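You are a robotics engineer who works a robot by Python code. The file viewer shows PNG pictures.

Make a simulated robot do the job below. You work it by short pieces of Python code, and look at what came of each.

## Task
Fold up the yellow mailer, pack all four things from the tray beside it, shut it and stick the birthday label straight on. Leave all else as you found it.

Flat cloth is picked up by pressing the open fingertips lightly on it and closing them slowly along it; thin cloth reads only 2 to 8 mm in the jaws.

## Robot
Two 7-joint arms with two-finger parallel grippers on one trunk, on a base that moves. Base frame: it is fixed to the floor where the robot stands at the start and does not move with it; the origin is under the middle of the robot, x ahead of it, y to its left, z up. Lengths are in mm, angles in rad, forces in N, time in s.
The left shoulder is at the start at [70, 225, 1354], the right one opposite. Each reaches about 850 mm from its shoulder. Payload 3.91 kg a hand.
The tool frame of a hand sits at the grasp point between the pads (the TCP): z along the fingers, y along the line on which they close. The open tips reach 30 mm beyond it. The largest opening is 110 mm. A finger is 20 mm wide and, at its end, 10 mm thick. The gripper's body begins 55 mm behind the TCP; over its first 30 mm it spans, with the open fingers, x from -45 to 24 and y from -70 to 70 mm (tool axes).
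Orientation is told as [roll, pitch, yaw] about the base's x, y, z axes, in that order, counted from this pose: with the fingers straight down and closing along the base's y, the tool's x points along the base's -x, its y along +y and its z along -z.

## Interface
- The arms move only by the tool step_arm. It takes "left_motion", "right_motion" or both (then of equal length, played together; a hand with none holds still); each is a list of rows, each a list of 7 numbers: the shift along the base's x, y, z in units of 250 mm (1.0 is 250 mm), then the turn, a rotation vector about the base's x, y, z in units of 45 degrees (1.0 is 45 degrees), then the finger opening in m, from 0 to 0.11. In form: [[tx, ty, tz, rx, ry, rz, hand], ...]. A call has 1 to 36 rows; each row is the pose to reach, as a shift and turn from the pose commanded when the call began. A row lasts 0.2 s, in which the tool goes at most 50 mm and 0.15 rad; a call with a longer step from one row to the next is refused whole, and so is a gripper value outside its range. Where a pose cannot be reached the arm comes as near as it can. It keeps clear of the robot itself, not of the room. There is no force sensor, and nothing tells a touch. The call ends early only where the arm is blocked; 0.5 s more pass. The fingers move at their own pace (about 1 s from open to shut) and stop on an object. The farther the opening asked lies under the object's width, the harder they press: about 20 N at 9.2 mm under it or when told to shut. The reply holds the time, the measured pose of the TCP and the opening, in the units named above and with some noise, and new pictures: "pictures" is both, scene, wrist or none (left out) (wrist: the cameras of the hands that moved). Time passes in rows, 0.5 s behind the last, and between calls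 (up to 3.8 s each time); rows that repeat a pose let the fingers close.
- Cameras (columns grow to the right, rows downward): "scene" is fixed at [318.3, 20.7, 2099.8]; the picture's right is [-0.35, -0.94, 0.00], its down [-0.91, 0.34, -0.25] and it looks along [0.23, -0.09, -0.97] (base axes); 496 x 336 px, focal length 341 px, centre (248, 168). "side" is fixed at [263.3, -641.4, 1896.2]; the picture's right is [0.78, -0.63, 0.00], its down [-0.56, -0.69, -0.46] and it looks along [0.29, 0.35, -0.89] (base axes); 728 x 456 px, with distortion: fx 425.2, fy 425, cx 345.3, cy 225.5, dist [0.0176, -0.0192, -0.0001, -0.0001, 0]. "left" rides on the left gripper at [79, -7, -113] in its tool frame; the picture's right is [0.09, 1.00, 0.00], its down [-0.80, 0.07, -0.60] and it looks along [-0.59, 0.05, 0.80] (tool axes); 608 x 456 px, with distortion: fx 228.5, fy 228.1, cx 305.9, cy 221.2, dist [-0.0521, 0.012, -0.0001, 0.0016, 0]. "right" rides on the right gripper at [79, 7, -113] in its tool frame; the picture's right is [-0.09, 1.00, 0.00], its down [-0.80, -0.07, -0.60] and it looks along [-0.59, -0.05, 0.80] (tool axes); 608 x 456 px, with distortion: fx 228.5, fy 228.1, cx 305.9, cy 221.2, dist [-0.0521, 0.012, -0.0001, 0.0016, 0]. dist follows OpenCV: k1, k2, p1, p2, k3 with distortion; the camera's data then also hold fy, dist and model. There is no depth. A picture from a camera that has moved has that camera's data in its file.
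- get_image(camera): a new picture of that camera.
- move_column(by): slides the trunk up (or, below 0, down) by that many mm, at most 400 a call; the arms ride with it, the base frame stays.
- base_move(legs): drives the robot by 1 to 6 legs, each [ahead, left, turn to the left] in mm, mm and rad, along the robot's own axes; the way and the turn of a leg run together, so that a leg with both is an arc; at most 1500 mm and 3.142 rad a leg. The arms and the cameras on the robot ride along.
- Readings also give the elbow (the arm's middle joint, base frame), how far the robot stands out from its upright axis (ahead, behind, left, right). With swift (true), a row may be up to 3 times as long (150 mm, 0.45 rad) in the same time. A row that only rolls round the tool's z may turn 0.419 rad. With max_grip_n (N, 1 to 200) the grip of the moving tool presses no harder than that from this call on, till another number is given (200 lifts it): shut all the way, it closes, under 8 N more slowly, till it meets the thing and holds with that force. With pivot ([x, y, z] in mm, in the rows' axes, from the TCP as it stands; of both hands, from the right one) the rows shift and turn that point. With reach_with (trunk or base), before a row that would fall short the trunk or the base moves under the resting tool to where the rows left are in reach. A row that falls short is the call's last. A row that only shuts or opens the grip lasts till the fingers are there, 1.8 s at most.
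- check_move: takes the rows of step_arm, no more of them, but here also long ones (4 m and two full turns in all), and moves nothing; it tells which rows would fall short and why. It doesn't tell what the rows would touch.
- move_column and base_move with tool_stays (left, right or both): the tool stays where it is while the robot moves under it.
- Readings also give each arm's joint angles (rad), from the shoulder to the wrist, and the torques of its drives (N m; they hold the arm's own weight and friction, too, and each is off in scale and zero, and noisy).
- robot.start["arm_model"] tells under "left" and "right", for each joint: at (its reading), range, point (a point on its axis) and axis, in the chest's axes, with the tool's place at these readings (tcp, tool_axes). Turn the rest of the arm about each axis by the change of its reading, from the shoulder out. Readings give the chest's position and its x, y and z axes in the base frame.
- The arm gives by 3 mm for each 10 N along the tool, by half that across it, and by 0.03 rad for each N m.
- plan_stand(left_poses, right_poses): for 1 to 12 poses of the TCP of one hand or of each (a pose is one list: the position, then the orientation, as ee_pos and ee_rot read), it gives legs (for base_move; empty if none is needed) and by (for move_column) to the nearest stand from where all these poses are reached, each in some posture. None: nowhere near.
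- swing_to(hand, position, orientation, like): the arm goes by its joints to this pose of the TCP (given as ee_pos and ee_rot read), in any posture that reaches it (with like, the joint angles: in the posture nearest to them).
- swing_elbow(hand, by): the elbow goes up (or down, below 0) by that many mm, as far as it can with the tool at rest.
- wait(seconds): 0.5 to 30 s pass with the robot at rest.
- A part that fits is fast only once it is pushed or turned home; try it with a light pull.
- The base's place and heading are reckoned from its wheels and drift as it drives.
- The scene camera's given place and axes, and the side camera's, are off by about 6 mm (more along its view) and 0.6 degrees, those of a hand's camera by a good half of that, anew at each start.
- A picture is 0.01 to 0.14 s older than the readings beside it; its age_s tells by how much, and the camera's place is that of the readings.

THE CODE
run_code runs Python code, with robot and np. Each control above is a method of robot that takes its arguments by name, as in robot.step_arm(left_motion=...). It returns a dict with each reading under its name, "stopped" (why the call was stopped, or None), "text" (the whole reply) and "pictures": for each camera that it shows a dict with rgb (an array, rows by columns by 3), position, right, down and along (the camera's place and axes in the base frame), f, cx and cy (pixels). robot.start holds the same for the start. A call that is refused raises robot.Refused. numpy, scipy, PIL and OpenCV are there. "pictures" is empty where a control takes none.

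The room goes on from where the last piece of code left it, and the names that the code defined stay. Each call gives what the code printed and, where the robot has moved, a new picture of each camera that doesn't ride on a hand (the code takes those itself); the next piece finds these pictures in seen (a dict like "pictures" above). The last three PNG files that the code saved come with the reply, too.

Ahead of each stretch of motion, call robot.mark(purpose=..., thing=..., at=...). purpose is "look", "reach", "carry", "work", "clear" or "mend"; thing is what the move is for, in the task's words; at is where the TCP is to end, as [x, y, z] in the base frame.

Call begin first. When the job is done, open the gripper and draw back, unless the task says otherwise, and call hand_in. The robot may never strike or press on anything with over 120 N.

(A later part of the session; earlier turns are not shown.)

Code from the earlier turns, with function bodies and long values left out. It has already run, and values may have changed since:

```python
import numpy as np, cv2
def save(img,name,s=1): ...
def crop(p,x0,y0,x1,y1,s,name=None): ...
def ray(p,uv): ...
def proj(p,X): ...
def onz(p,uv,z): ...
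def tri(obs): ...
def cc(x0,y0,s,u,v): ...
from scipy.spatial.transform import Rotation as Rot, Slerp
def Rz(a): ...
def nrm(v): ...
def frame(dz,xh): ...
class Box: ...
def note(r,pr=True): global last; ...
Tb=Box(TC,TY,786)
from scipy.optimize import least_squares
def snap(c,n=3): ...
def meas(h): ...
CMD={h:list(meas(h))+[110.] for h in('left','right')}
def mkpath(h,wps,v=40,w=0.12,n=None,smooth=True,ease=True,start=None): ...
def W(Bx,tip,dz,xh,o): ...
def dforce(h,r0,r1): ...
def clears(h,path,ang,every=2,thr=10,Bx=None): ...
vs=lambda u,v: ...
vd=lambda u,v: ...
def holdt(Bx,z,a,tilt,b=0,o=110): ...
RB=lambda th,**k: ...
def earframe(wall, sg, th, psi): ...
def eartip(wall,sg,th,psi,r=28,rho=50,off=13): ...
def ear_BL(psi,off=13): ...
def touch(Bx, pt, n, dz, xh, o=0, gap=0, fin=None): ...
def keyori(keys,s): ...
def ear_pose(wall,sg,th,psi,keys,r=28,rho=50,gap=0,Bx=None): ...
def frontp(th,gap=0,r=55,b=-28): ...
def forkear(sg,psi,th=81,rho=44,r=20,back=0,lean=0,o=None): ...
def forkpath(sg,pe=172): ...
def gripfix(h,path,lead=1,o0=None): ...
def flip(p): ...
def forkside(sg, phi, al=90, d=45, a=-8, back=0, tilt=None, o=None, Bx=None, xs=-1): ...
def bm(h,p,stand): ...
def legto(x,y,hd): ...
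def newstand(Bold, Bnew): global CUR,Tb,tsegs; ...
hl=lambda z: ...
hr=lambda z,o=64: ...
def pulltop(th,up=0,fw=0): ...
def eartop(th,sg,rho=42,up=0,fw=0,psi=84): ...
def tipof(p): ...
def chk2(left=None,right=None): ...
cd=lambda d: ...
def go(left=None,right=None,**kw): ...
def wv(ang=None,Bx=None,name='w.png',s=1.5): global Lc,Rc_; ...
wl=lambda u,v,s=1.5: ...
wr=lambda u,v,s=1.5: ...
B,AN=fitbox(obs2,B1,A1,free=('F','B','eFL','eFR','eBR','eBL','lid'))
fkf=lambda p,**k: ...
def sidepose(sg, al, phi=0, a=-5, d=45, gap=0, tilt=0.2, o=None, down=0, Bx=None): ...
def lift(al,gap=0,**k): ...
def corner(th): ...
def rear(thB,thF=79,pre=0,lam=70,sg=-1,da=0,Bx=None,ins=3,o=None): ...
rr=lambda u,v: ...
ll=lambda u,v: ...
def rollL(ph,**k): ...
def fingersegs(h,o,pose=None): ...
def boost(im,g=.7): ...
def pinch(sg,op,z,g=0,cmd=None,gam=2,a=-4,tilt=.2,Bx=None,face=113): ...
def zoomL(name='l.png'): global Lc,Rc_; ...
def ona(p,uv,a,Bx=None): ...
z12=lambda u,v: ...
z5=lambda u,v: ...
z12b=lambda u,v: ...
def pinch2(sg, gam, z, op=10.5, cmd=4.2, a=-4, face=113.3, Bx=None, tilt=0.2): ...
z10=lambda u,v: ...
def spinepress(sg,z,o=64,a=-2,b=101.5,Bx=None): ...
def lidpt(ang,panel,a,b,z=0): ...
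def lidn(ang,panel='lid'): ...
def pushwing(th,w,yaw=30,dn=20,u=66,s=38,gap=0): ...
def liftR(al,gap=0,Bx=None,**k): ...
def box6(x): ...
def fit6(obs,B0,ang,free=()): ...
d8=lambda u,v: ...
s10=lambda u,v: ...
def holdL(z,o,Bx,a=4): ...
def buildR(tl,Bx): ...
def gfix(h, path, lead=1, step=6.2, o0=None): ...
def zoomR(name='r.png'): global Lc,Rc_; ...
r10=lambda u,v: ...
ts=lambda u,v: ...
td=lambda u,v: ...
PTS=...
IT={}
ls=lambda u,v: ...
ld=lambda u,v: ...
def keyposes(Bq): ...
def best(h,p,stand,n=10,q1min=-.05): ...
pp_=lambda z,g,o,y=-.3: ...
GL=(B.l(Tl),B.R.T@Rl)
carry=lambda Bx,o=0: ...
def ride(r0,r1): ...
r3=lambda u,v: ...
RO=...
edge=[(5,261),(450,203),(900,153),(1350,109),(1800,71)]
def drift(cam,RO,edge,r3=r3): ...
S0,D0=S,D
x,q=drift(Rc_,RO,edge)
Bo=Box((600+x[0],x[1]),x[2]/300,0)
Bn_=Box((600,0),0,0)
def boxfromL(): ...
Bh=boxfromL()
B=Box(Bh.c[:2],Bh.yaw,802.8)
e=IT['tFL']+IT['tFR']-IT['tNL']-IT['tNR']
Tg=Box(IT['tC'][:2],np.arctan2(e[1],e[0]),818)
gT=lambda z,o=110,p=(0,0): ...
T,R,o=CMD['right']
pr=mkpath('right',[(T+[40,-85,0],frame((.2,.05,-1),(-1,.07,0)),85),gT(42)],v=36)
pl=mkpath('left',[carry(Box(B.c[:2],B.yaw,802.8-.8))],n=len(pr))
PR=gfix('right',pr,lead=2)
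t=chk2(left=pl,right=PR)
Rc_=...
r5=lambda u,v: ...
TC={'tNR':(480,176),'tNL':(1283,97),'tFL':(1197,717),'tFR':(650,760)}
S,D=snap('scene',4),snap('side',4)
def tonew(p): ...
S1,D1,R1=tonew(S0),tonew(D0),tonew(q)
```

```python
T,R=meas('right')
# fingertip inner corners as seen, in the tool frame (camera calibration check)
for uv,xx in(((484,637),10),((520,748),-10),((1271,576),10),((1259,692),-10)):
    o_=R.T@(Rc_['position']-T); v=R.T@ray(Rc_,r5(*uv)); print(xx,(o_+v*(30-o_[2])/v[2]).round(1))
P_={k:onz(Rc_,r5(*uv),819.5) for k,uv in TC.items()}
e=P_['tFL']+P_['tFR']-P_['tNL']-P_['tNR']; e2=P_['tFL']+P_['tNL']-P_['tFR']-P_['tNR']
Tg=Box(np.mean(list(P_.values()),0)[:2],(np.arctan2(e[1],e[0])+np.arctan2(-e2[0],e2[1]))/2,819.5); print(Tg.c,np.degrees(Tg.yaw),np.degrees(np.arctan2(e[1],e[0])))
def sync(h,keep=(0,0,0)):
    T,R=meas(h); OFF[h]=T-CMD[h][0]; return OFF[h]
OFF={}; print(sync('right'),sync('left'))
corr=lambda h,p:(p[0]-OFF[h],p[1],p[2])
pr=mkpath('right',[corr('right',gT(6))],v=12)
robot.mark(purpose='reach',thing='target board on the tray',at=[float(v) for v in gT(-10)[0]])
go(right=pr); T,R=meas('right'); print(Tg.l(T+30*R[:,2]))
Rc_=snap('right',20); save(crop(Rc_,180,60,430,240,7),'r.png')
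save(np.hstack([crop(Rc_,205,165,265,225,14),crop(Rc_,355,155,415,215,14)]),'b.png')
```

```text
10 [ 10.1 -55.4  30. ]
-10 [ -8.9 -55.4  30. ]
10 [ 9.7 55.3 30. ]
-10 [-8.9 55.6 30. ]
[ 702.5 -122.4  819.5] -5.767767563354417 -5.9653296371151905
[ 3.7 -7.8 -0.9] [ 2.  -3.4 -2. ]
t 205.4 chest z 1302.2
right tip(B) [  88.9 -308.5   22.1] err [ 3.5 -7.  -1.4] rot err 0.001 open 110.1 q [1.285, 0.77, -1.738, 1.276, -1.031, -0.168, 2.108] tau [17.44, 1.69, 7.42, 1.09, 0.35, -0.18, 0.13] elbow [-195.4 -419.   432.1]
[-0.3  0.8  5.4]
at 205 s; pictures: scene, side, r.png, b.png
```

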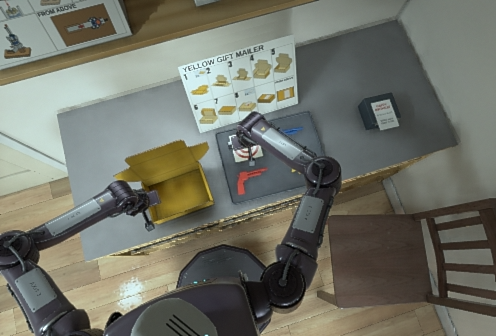

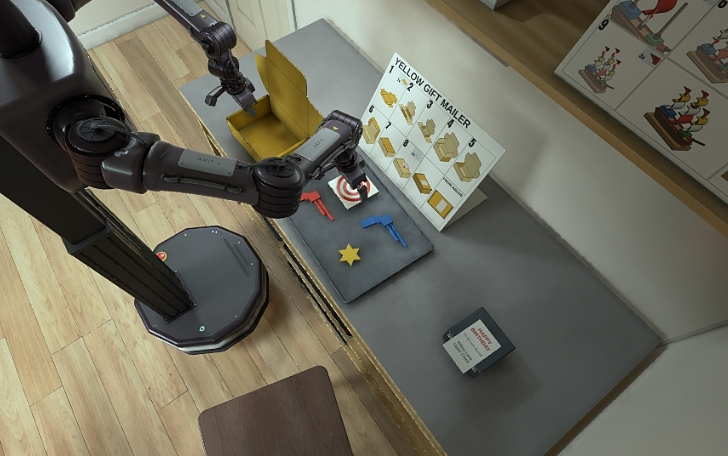

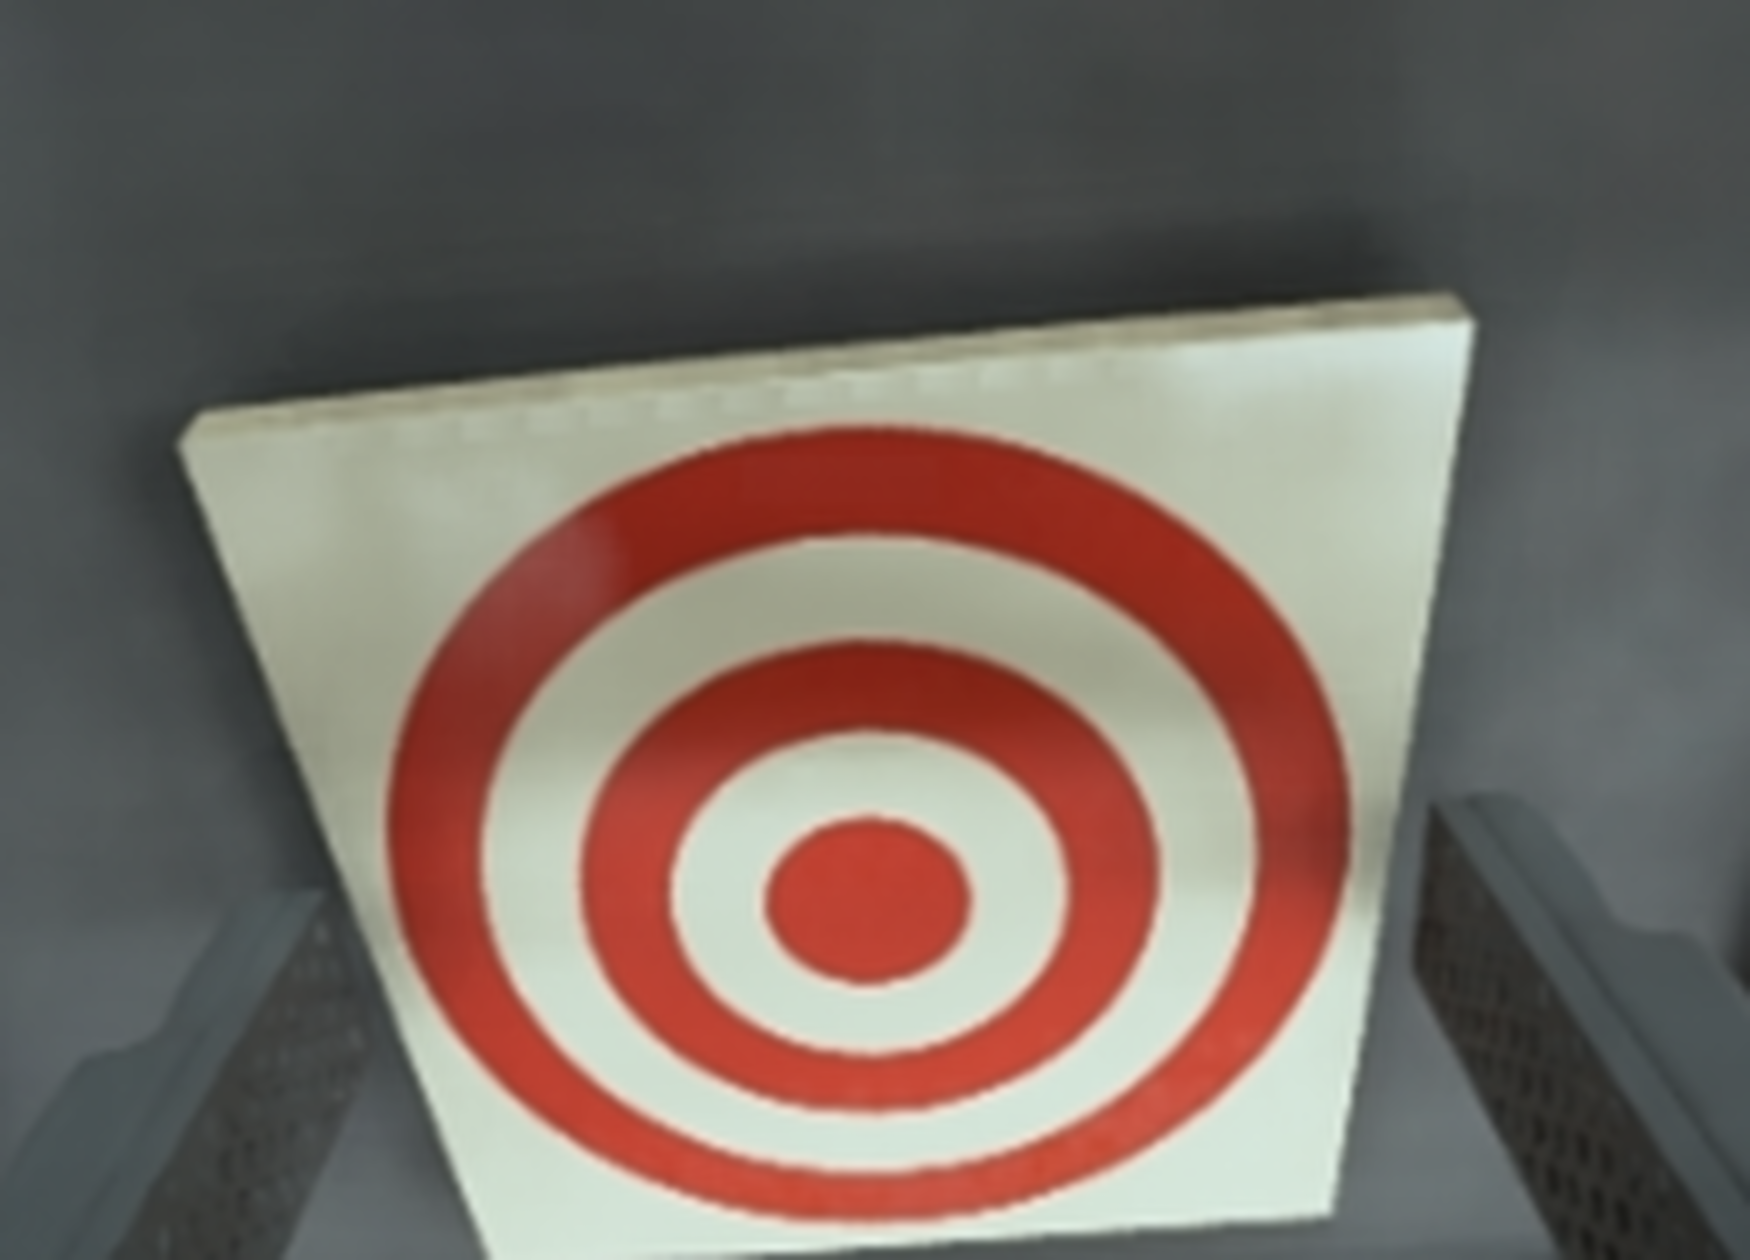

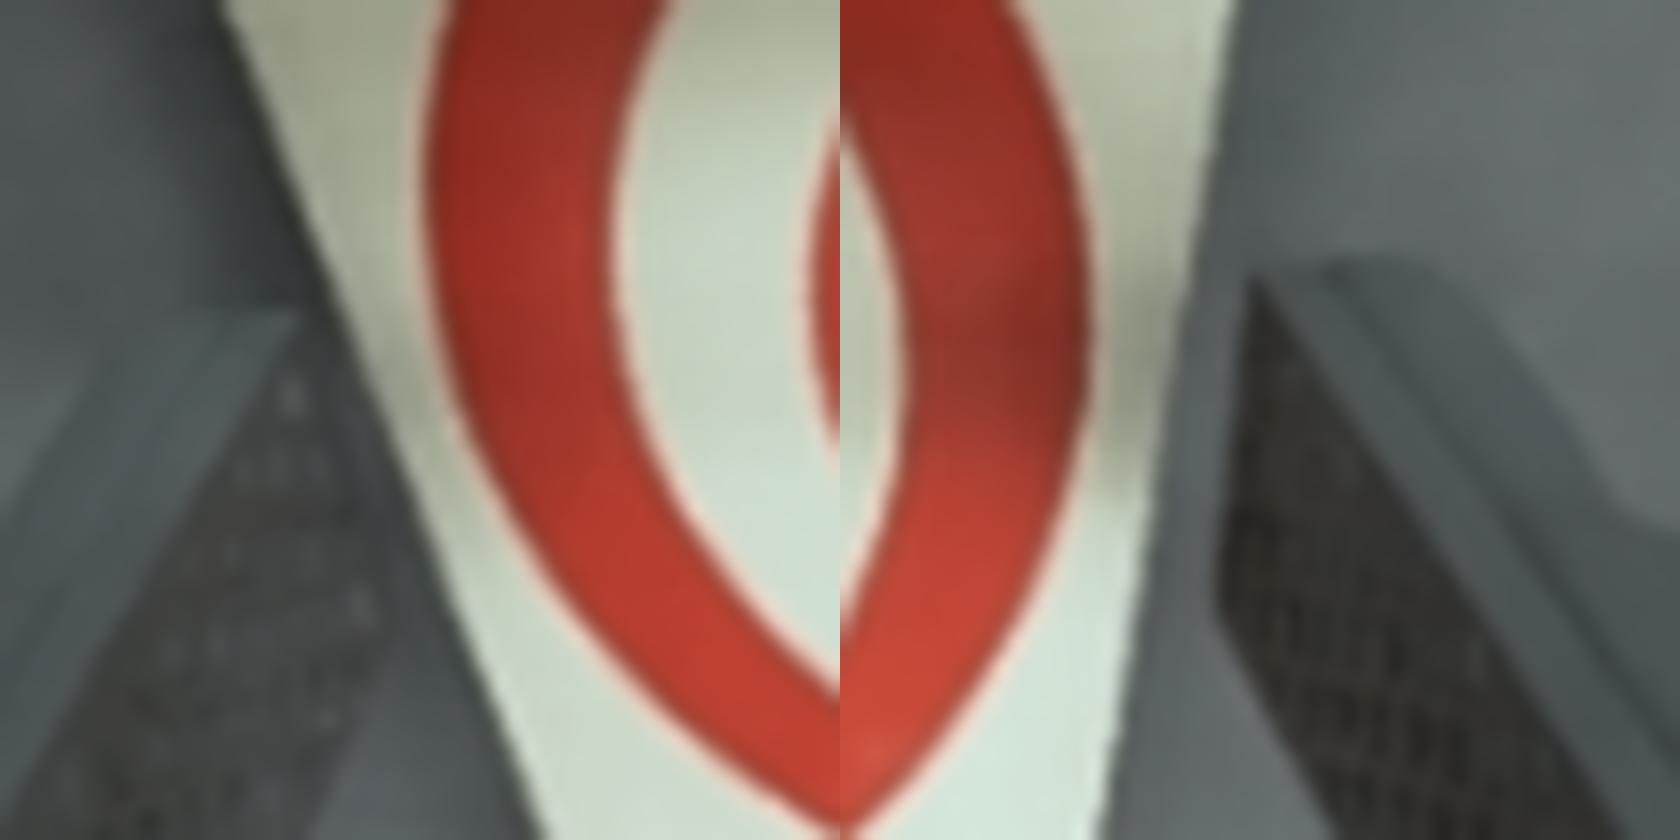

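```python
r7=lambda u,v:cc(180,60,7,u,v)
TC2={'tNR':(180,445),'tNL':(1476,322),'tFL':(1332,1213)}
print(Rc_['position'])
for z in(814,817,820,823):
    Q={k:onz(Rc_,r7(*uv),z) for k,uv in TC2.items()}
    print(z,np.linalg.norm(Q['tNR']-Q['tNL']).round(2),np.linalg.norm(Q['tNL']-Q['tFL']).round(2),'earlier view',round(109.7-.633*(z-818),2),round(109.3-.633*(z-818),2),onz(Rc_,r7(868,901),z).round(1))
# sub-pixel edges across the fingers
from scipy.ndimage import map_coordinates
T,R=meas('right'); g=Rc_['f32'].mean(2)
for z in(817,820):
  for xx in(-30,-10,10):
    ys=np.arange(-62,62,.05); X=Tg.w(np.c_[np.full_like(ys,xx),ys,np.full_like(ys,z-819.5)]); uv=proj(Rc_,X); v=map_coordinates(g,[uv[:,1],uv[:,0]],order=3)
    d=np.gradient(v); l=ys[np.argmax(np.where(ys<-52,d,0))]; r_=ys[np.argmin(np.where(ys>52,d,0))]; print(z,xx,round(l,2),round(r_,2),round(r_-l,2))
print('fingers in Tg',[Tg.l(T+R@np.array([0,s*55.3,30])).round(1) for s in(-1,1)])
print('side thickness',[ (Tg.l(onz(Rc_,r7(180,445),819.5)),ona(Rc_,r7(203,410),Tg.l(onz(Rc_,r7(180,445),819.5))[0],Tg))])
```

```text
[ 602.  -104.3  956. ]
814 112.78 112.84 earlier view 112.23 111.83 [ 705.9 -123.3  814. ]
817 110.4 110.46 earlier view 110.33 109.93 [ 703.7 -122.9  817. ]
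820 108.02 108.08 earlier view 108.43 108.03 [ 701.5 -122.5  820. ]
823 105.64 105.69 earlier view 106.53 106.13 [ 699.3 -122.1  823. ]
817 -30 -55.4 55.2 110.6
817 -10 -55.55 55.3 110.85
817 10 -55.6 55.1 110.7
820 -30 -54.15 53.95 108.1
820 -10 -54.15 54.0 108.15
820 10 -54.3 54.05 108.35
fingers in Tg [array([ -0.2, -54.5,   5.4]), array([-0.3, 56.1,  5.4])]
side thickness [(array([-54.4, -54.1,   0. ]), array([-54.4, -54.5,  -8. ]))]
at 205 s; pictures: none, as the robot has not moved
```

```python
sync('right')
def gT2(yA,zA,beta,o=110):
    b=np.radians(beta); c=np.array([0,yA-55*np.cos(b),zA+55*np.sin(b)])
    return corr('right',W(Tg,c,(.15,-np.tan(b),-1),(-1,0,0),o))
PR=[gT2(57,3,2.5),gT2(57.3,-1,5),gT2(57.3,-5,5),gT2(55.5,-5,5),gT2(53.3,-5,5),gT2(53.3,-5,3.8),gT2(53.3,-5,2.6),gT2(53.3,-5,1.4),gT2(53.3,-5,0.6)]
r0=last
robot.mark(purpose='reach',thing='target board on the tray',at=[float(v) for v in gT(-10)[0]])
go(right=PR); T,R=meas('right'); print([Tg.l(T+R@np.array([0,s*55,30])).round(1) for s in(-1,1)],dforce('right',r0,last))
Rc_=snap('right',14); save(crop(Rc_,180,60,430,240,7),'r.png')
```

```text
t 208.2 chest z 1302.2
right tip(B) [  88.7 -310.2   13.6] err [ 3.2 -6.1 -0.2] rot err 0.006 open 110.1 q [1.265, 0.757, -1.737, 1.26, -1.019, -0.19, 2.103] tau [17.24, 1.89, 7.14, 2.13, 0.26, 0.01, 0.13] elbow [-190.7 -417.   428.3]
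[array([ -0.3, -55.9,  -2.3]), array([-0.2, 54. , -4. ])] [-1.   0.9  0.3]
at 208 s; pictures: scene, side, r.png
```

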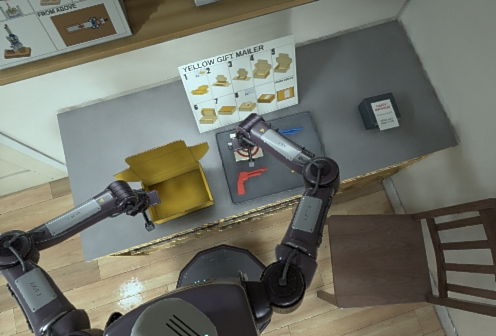

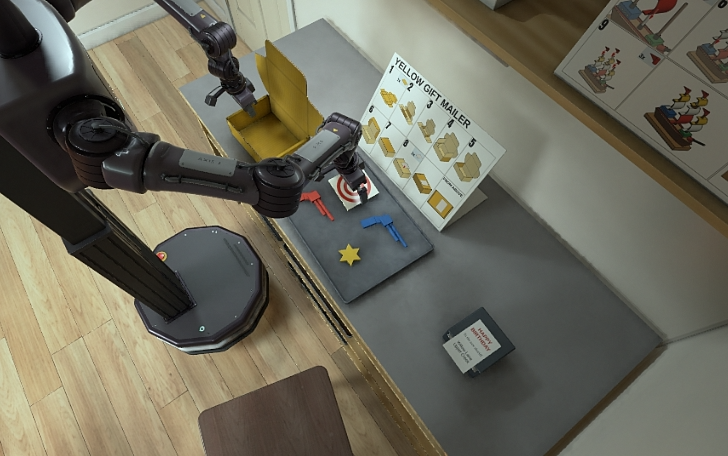

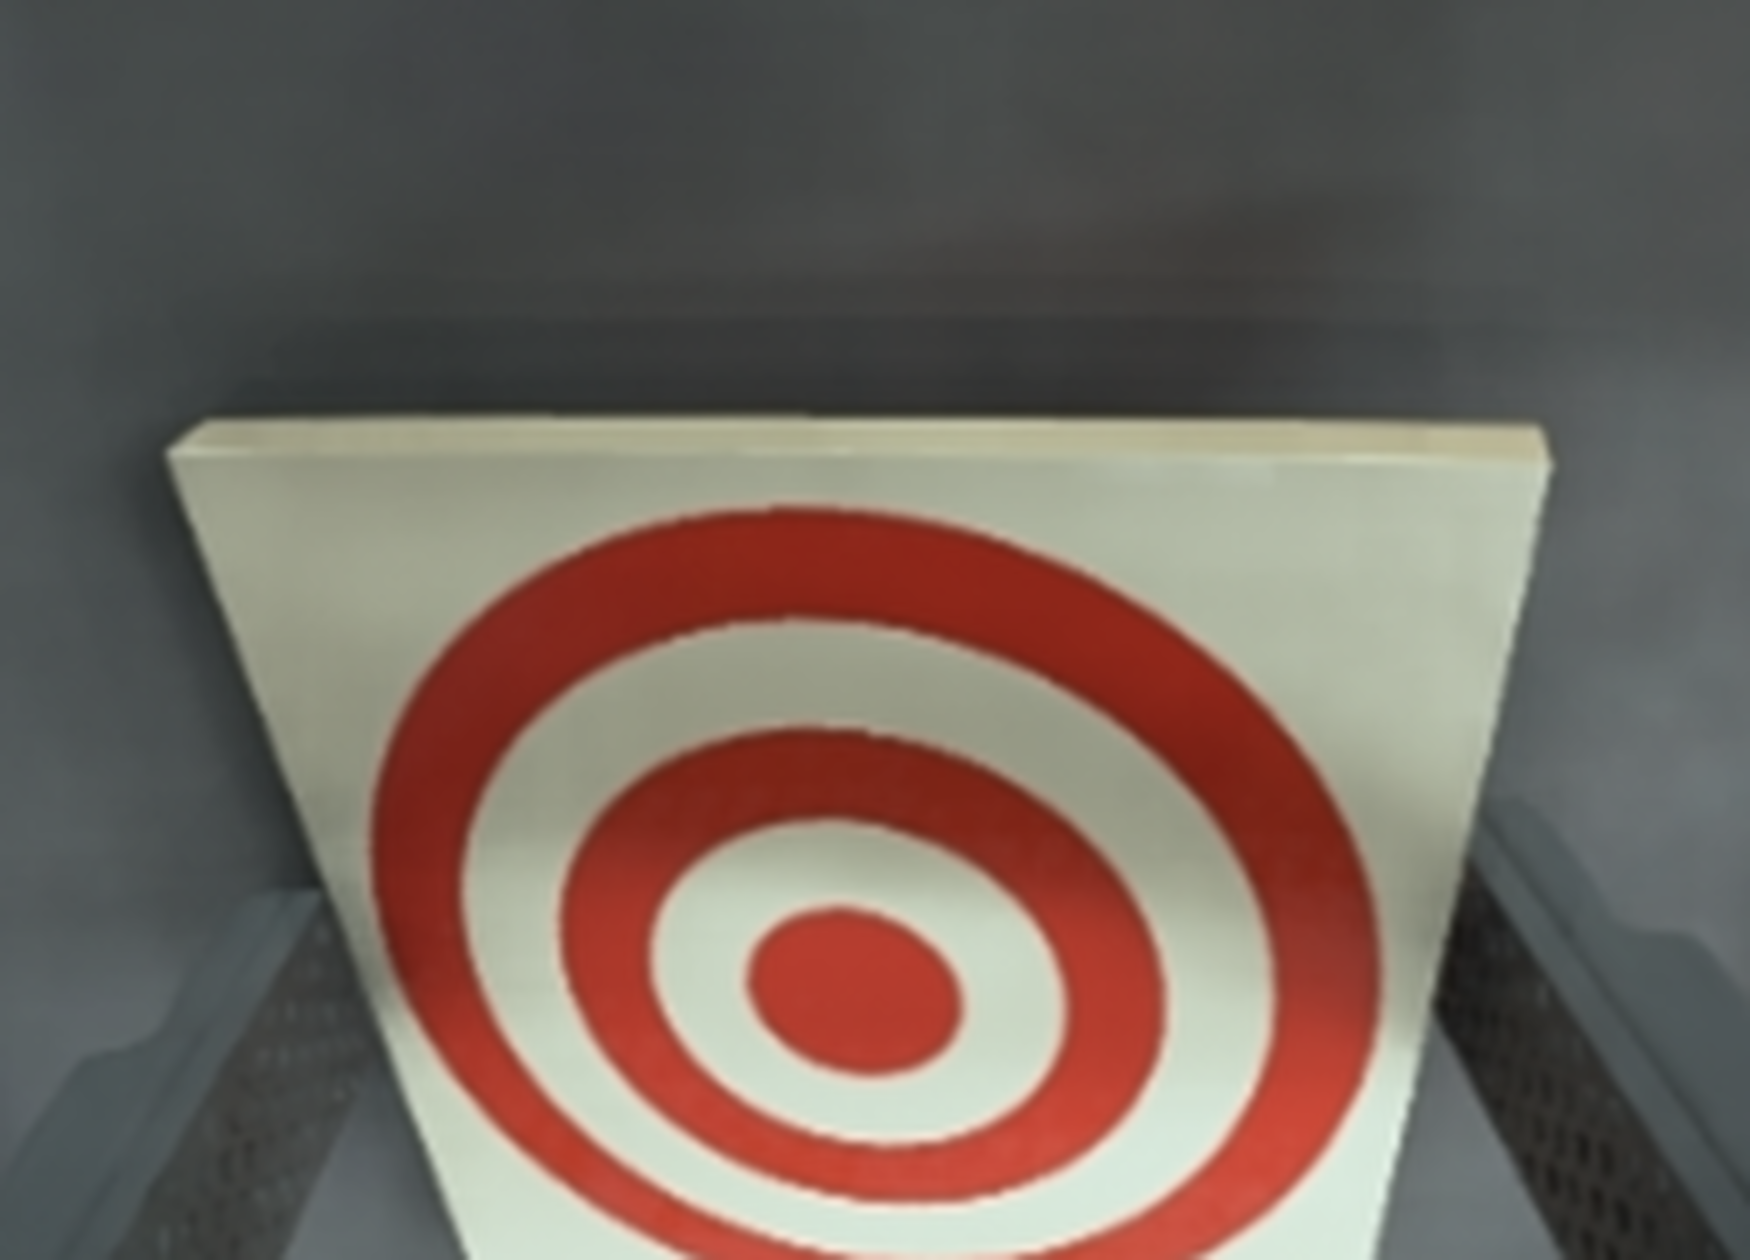

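```python
def fitplate(cam,pts,lines,w=109):
    def mk(x): b=Box(Tg.c[:2]+x[:2],Tg.yaw+x[2]/60,Tg.c[2]+x[3]); b.R=b.R@Rot.from_rotvec([x[4]/60,x[5]/60,0]).as_matrix(); return b
    def res(x):
        b=mk(x); r=[]
        for p,uv in pts: r+=list(proj(cam,b.w(np.array(p)*[w/2,w/2,1]))-uv)
        for (p,q_),uv in lines:
            n=nrm(np.cross(b.w(np.array(p)*[w/2,w/2,1])-cam['position'],b.w(np.array(q_)*[w/2,w/2,1])-cam['position'])); r.append(ray(cam,uv)@n*cam['f'])
        return np.array(r)
    so=least_squares(res,np.zeros(6)); print(w,so.x[[0,1,3]].round(1),'yaw,roll,pitch',np.degrees(so.x[[2,4,5]]/60).round(1),np.abs(so.fun).max().round(2)); return mk(so.x)
pts=[((-1,-1,0),r7(167,455)),((-1,1,0),r7(1553,466)),((0,0,0),r7(855,992))]
Lf=((-1,-1,0),(1,-1,0)); Rt=((-1,1,0),(1,1,0))
lines=[(Lf,r7(465,1250)),(Lf,r7(316,860)),(Rt,r7(1378,1250)),(Rt,r7(1468,860))]
T,R=meas('right')
for w in(108,109,110):
    Pt=fitplate(Rc_,pts,lines,w); print([[Pt.l(T+R@np.array([xx,s*55.2,30])).round(1) for xx in(-9,10)] for s in(-1,1)])
save(np.hstack([boost(crop(Rc_,205,165,265,225,14)),boost(crop(Rc_,360,155,420,215,14))]),'b.png')
```

```text
108 [-0.8 -3.   6.8] yaw,roll,pitch [-1.2 10.7 -0. ] 0.71
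[[array([ 10.2, -53.4,   2.3]), array([ -8.6, -54.4,  -0.5])], [array([  8. ,  54.7, -19.9]), array([-10.7,  53.8, -22.7])]]
109 [ 0.1 -3.2  5.7] yaw,roll,pitch [-1.2 10.7 -0. ] 0.71
[[array([  9.3, -53.1,   3.3]), array([ -9.5, -54.1,   0.6])], [array([  7.1,  55. , -18.8]), array([-11.7,  54.1, -21.6])]]
110 [ 1.  -3.4  4.5] yaw,roll,pitch [-1.2 10.7 -0. ] 0.71
[[array([  8.3, -52.8,   4.4]), array([-10.5, -53.8,   1.6])], [array([  6.1,  55.3, -17.7]), array([-12.6,  54.3, -20.5])]]
at 208 s; pictures: b.png
```

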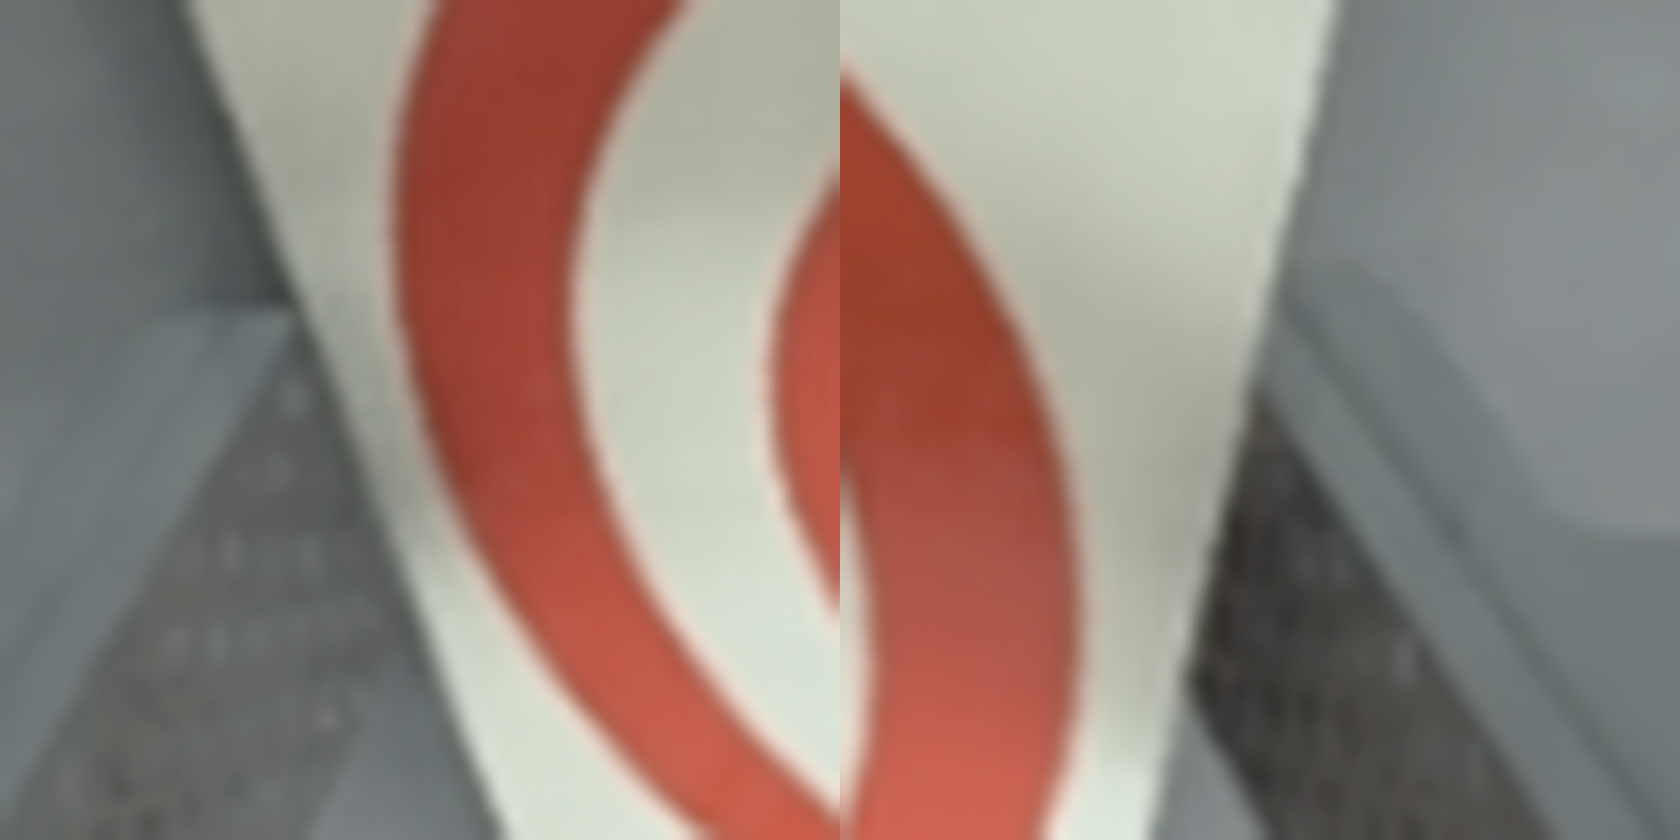

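```python
PR=[gT2(53.2,-5,1.7),gT2(53.0,-5,2.8),gT2(52.8,-5,3.6)]
robot.mark(purpose='mend',thing='target board on the tray',at=[float(v) for v in gT(-10)[0]])
go(right=PR); T,R=meas('right'); print([Tg.l(T+R@np.array([0,s*55,30])).round(1) for s in(-1,1)])
Rc_=snap('right',14); save(crop(Rc_,180,60,430,240,7),'r.png')
save(np.hstack([boost(crop(Rc_,205,165,265,225,14)),boost(crop(Rc_,360,155,420,215,14))]),'b.png')
```

```text
t 209.2 chest z 1302.2
right tip(B) [  87.8 -309.8   17.1] err [ 2.6 -5.3  0.5] rot err 0.006 open 110.1 q [1.278, 0.73, -1.745, 1.255, -1.059, -0.229, 2.126] tau [18.39, 2.32, 6.94, 1.9, 0.29, -0.13, 0.08] elbow [-185.3 -410.7  425.5]
[array([ -1.2, -55.5,   4.1]), array([-1.4, 54.2, -3.3])]
at 209 s; pictures: scene, side, r.png, b.png
```

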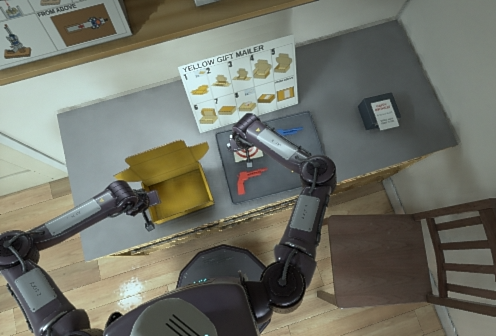

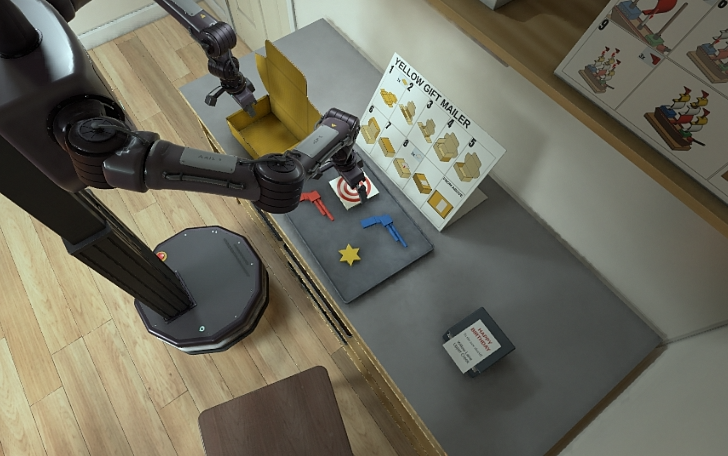

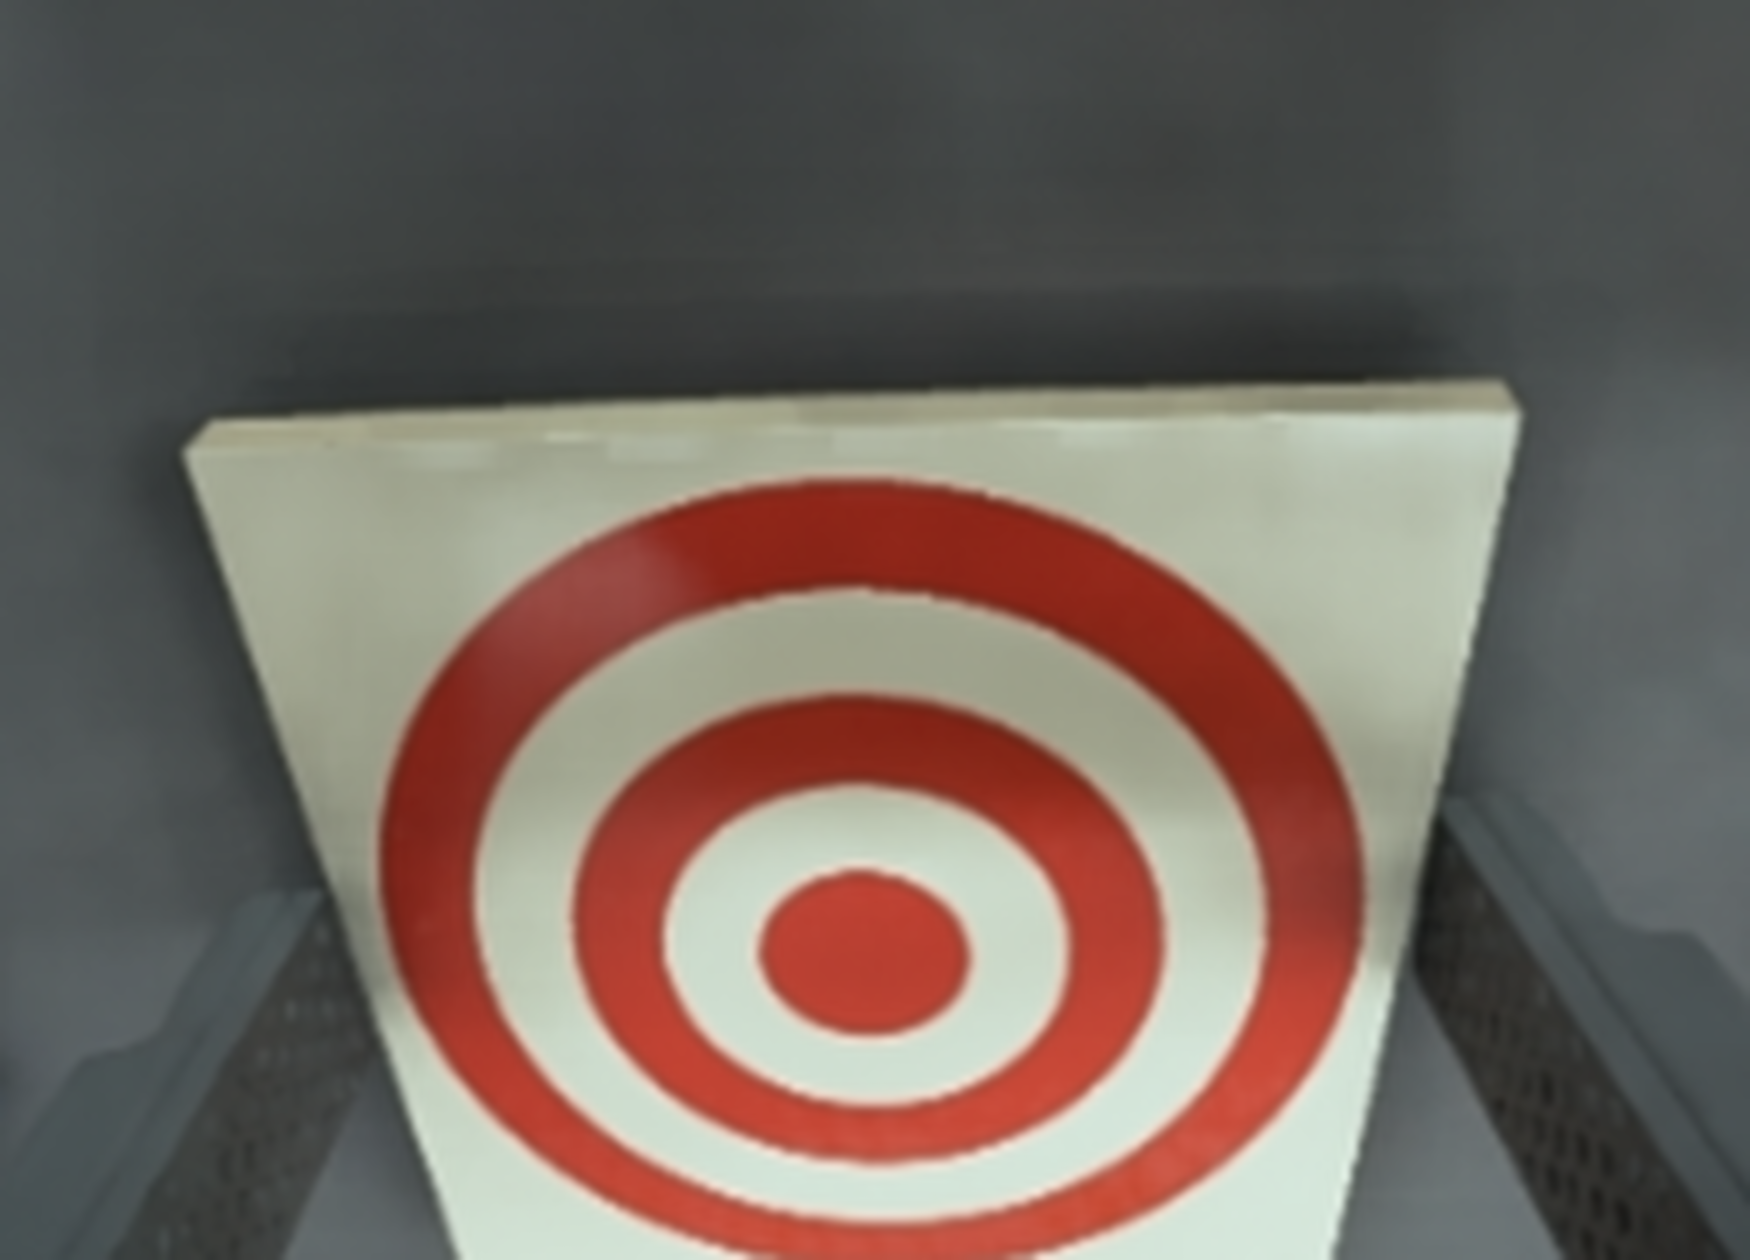

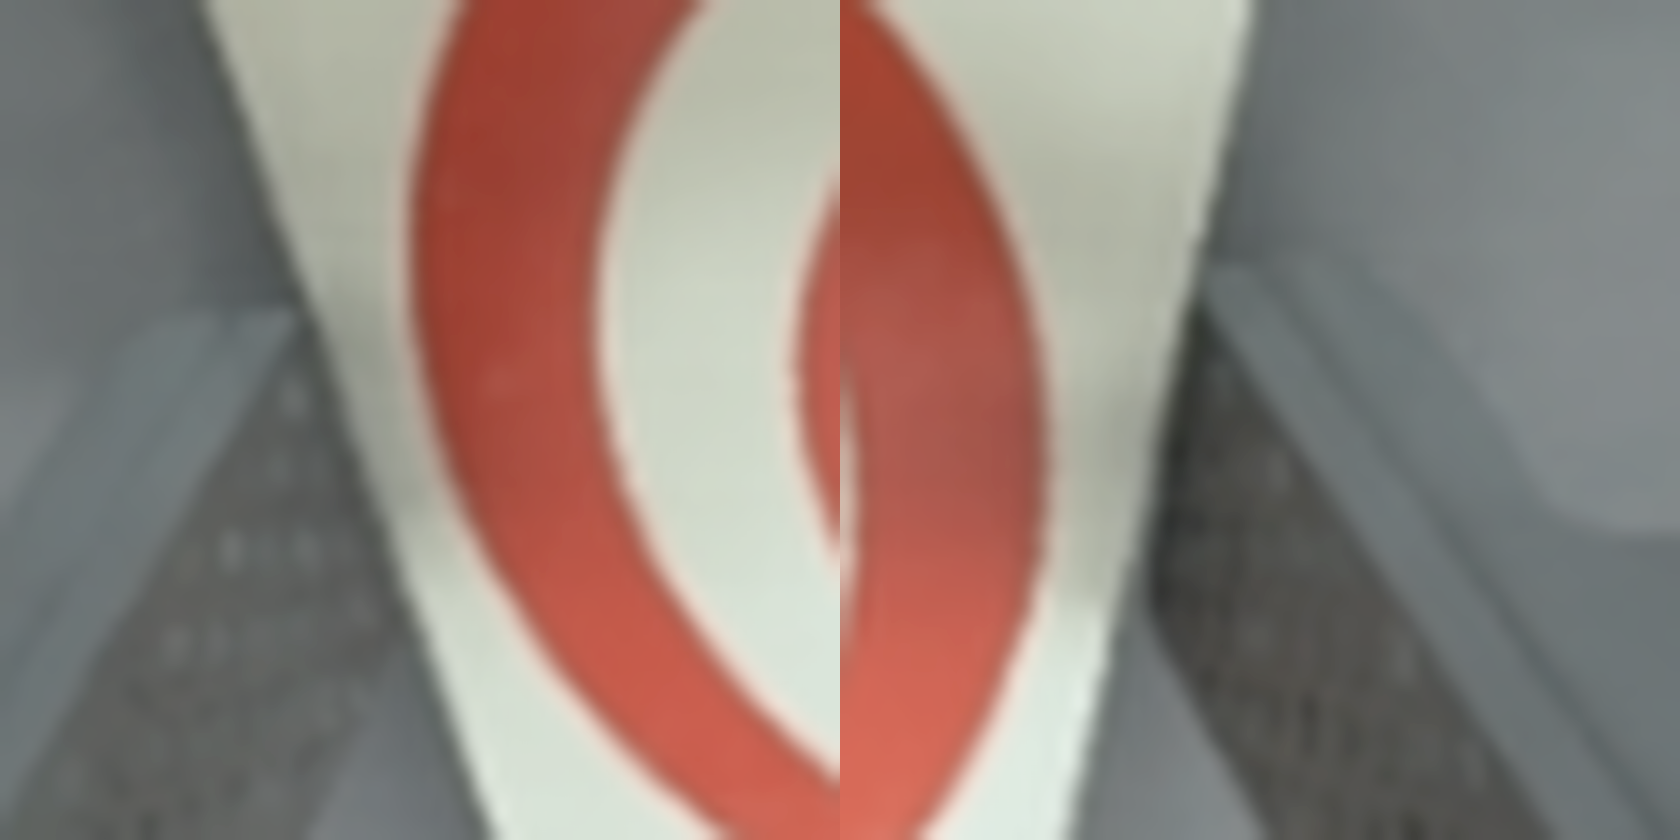

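```python
pts=[((-1,-1,0),r7(185,454)),((-1,1,0),r7(1522,413)),((0,0,0),r7(864,953))]
lines=[(Lf,r7(455,1250)),(Lf,r7(320,860)),(Rt,r7(1336,1250)),(Rt,r7(1432,830))]
T,R=meas('right')
for w in(108,109,110):
    Pt=fitplate(Rc_,pts,lines,w); print([[Pt.l(T+R@np.array([xx,s*55.2,30])).round(1) for xx in(-9,10)] for s in(-1,1)])
```

```text
108 [-0.3 -1.8  2.7] yaw,roll,pitch [-2.2 -0.2 -0.3] 0.78
[[array([  9.9, -53.5,   2.4]), array([ -8.9, -54.4,  -0.2])], [array([ 5.4, 56.6, -4.5]), array([-13.4,  55.7,  -7.1])]]
109 [ 0.6 -2.   1.5] yaw,roll,pitch [-2.2 -0.2 -0.3] 0.78
[[array([  9. , -53.4,   3.6]), array([ -9.8, -54.3,   1. ])], [array([ 4.5, 56.7, -3.3]), array([-14.3,  55.8,  -5.9])]]
110 [ 1.6 -2.3  0.3] yaw,roll,pitch [-2.2 -0.2 -0.3] 0.78
[[array([  8. , -53.3,   4.8]), array([-10.8, -54.2,   2.2])], [array([ 3.5, 56.8, -2.1]), array([-15.3,  55.9,  -4.7])]]
at 209 s; pictures: none, as the robot has not moved
```

```python
Tg0=Tg; Pt=fitplate(Rc_,pts,lines,109)
T,R,o=CMD['right']; tipc=T+30*R[:,2]; Rr=Rz(np.radians(-2.5))
def shifted(base,dy,dz=0,dyaw=0,roll=0,o=110):
    T,R,_=base; A=T+R@np.array([0,55,30.]); C=T+30*R[:,2]
    Ry=Rz(np.radians(dyaw)); T=C+Ry@(T-C); R=Ry@R; A=C+Ry@(A-C)
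    ax=Pt.R[:,0]*[1,1,0]; Rx=Rot.from_rotvec(nrm(ax)*np.radians(roll)).as_matrix()
    return (A+Rx@(T-A)+Pt.R[:,1]*[1,1,0]*dy+[0,0,dz],Rx@R,o)
base=tuple(CMD['right'])
PR=[shifted(base,-.8,0,-1.3,-.3),shifted(base,-1.7,0,-2.5,-.3),shifted(base,-2.5,0,-2.5,-.3)]
robot.mark(purpose='reach',thing='target board on the tray',at=[float(v) for v in gT(-10)[0]])
go(right=PR); T,R=meas('right'); print([Tg.l(T+R@np.array([0,s*55,30])).round(1) for s in(-1,1)])
Rc_=snap('right',14); save(crop(Rc_,180,60,430,240,7),'r.png')
save(np.hstack([boost(crop(Rc_,205,165,265,225,14)),boost(crop(Rc_,360,155,420,215,14))]),'b.png')
```

```text
109 [ 0.6 -2.   1.5] yaw,roll,pitch [-2.2 -0.2 -0.3] 0.78
t 210.2 chest z 1302.2
right tip(B) [  87.8 -312.3   15.3] err [ 2.8 -5.4 -1.6] rot err 0.003 open 110.1 q [1.272, 0.73, -1.735, 1.25, -1.07, -0.241, 2.168] tau [18.08, 1.05, 7.01, 1.26, 0.11, -0.13, 0.03] elbow [-185.3 -410.7  425.5]
[array([ -3.5, -57.9,   2.5]), array([ 1.5, 51.7, -5.3])]
at 210 s; pictures: scene, side, r.png, b.png
```

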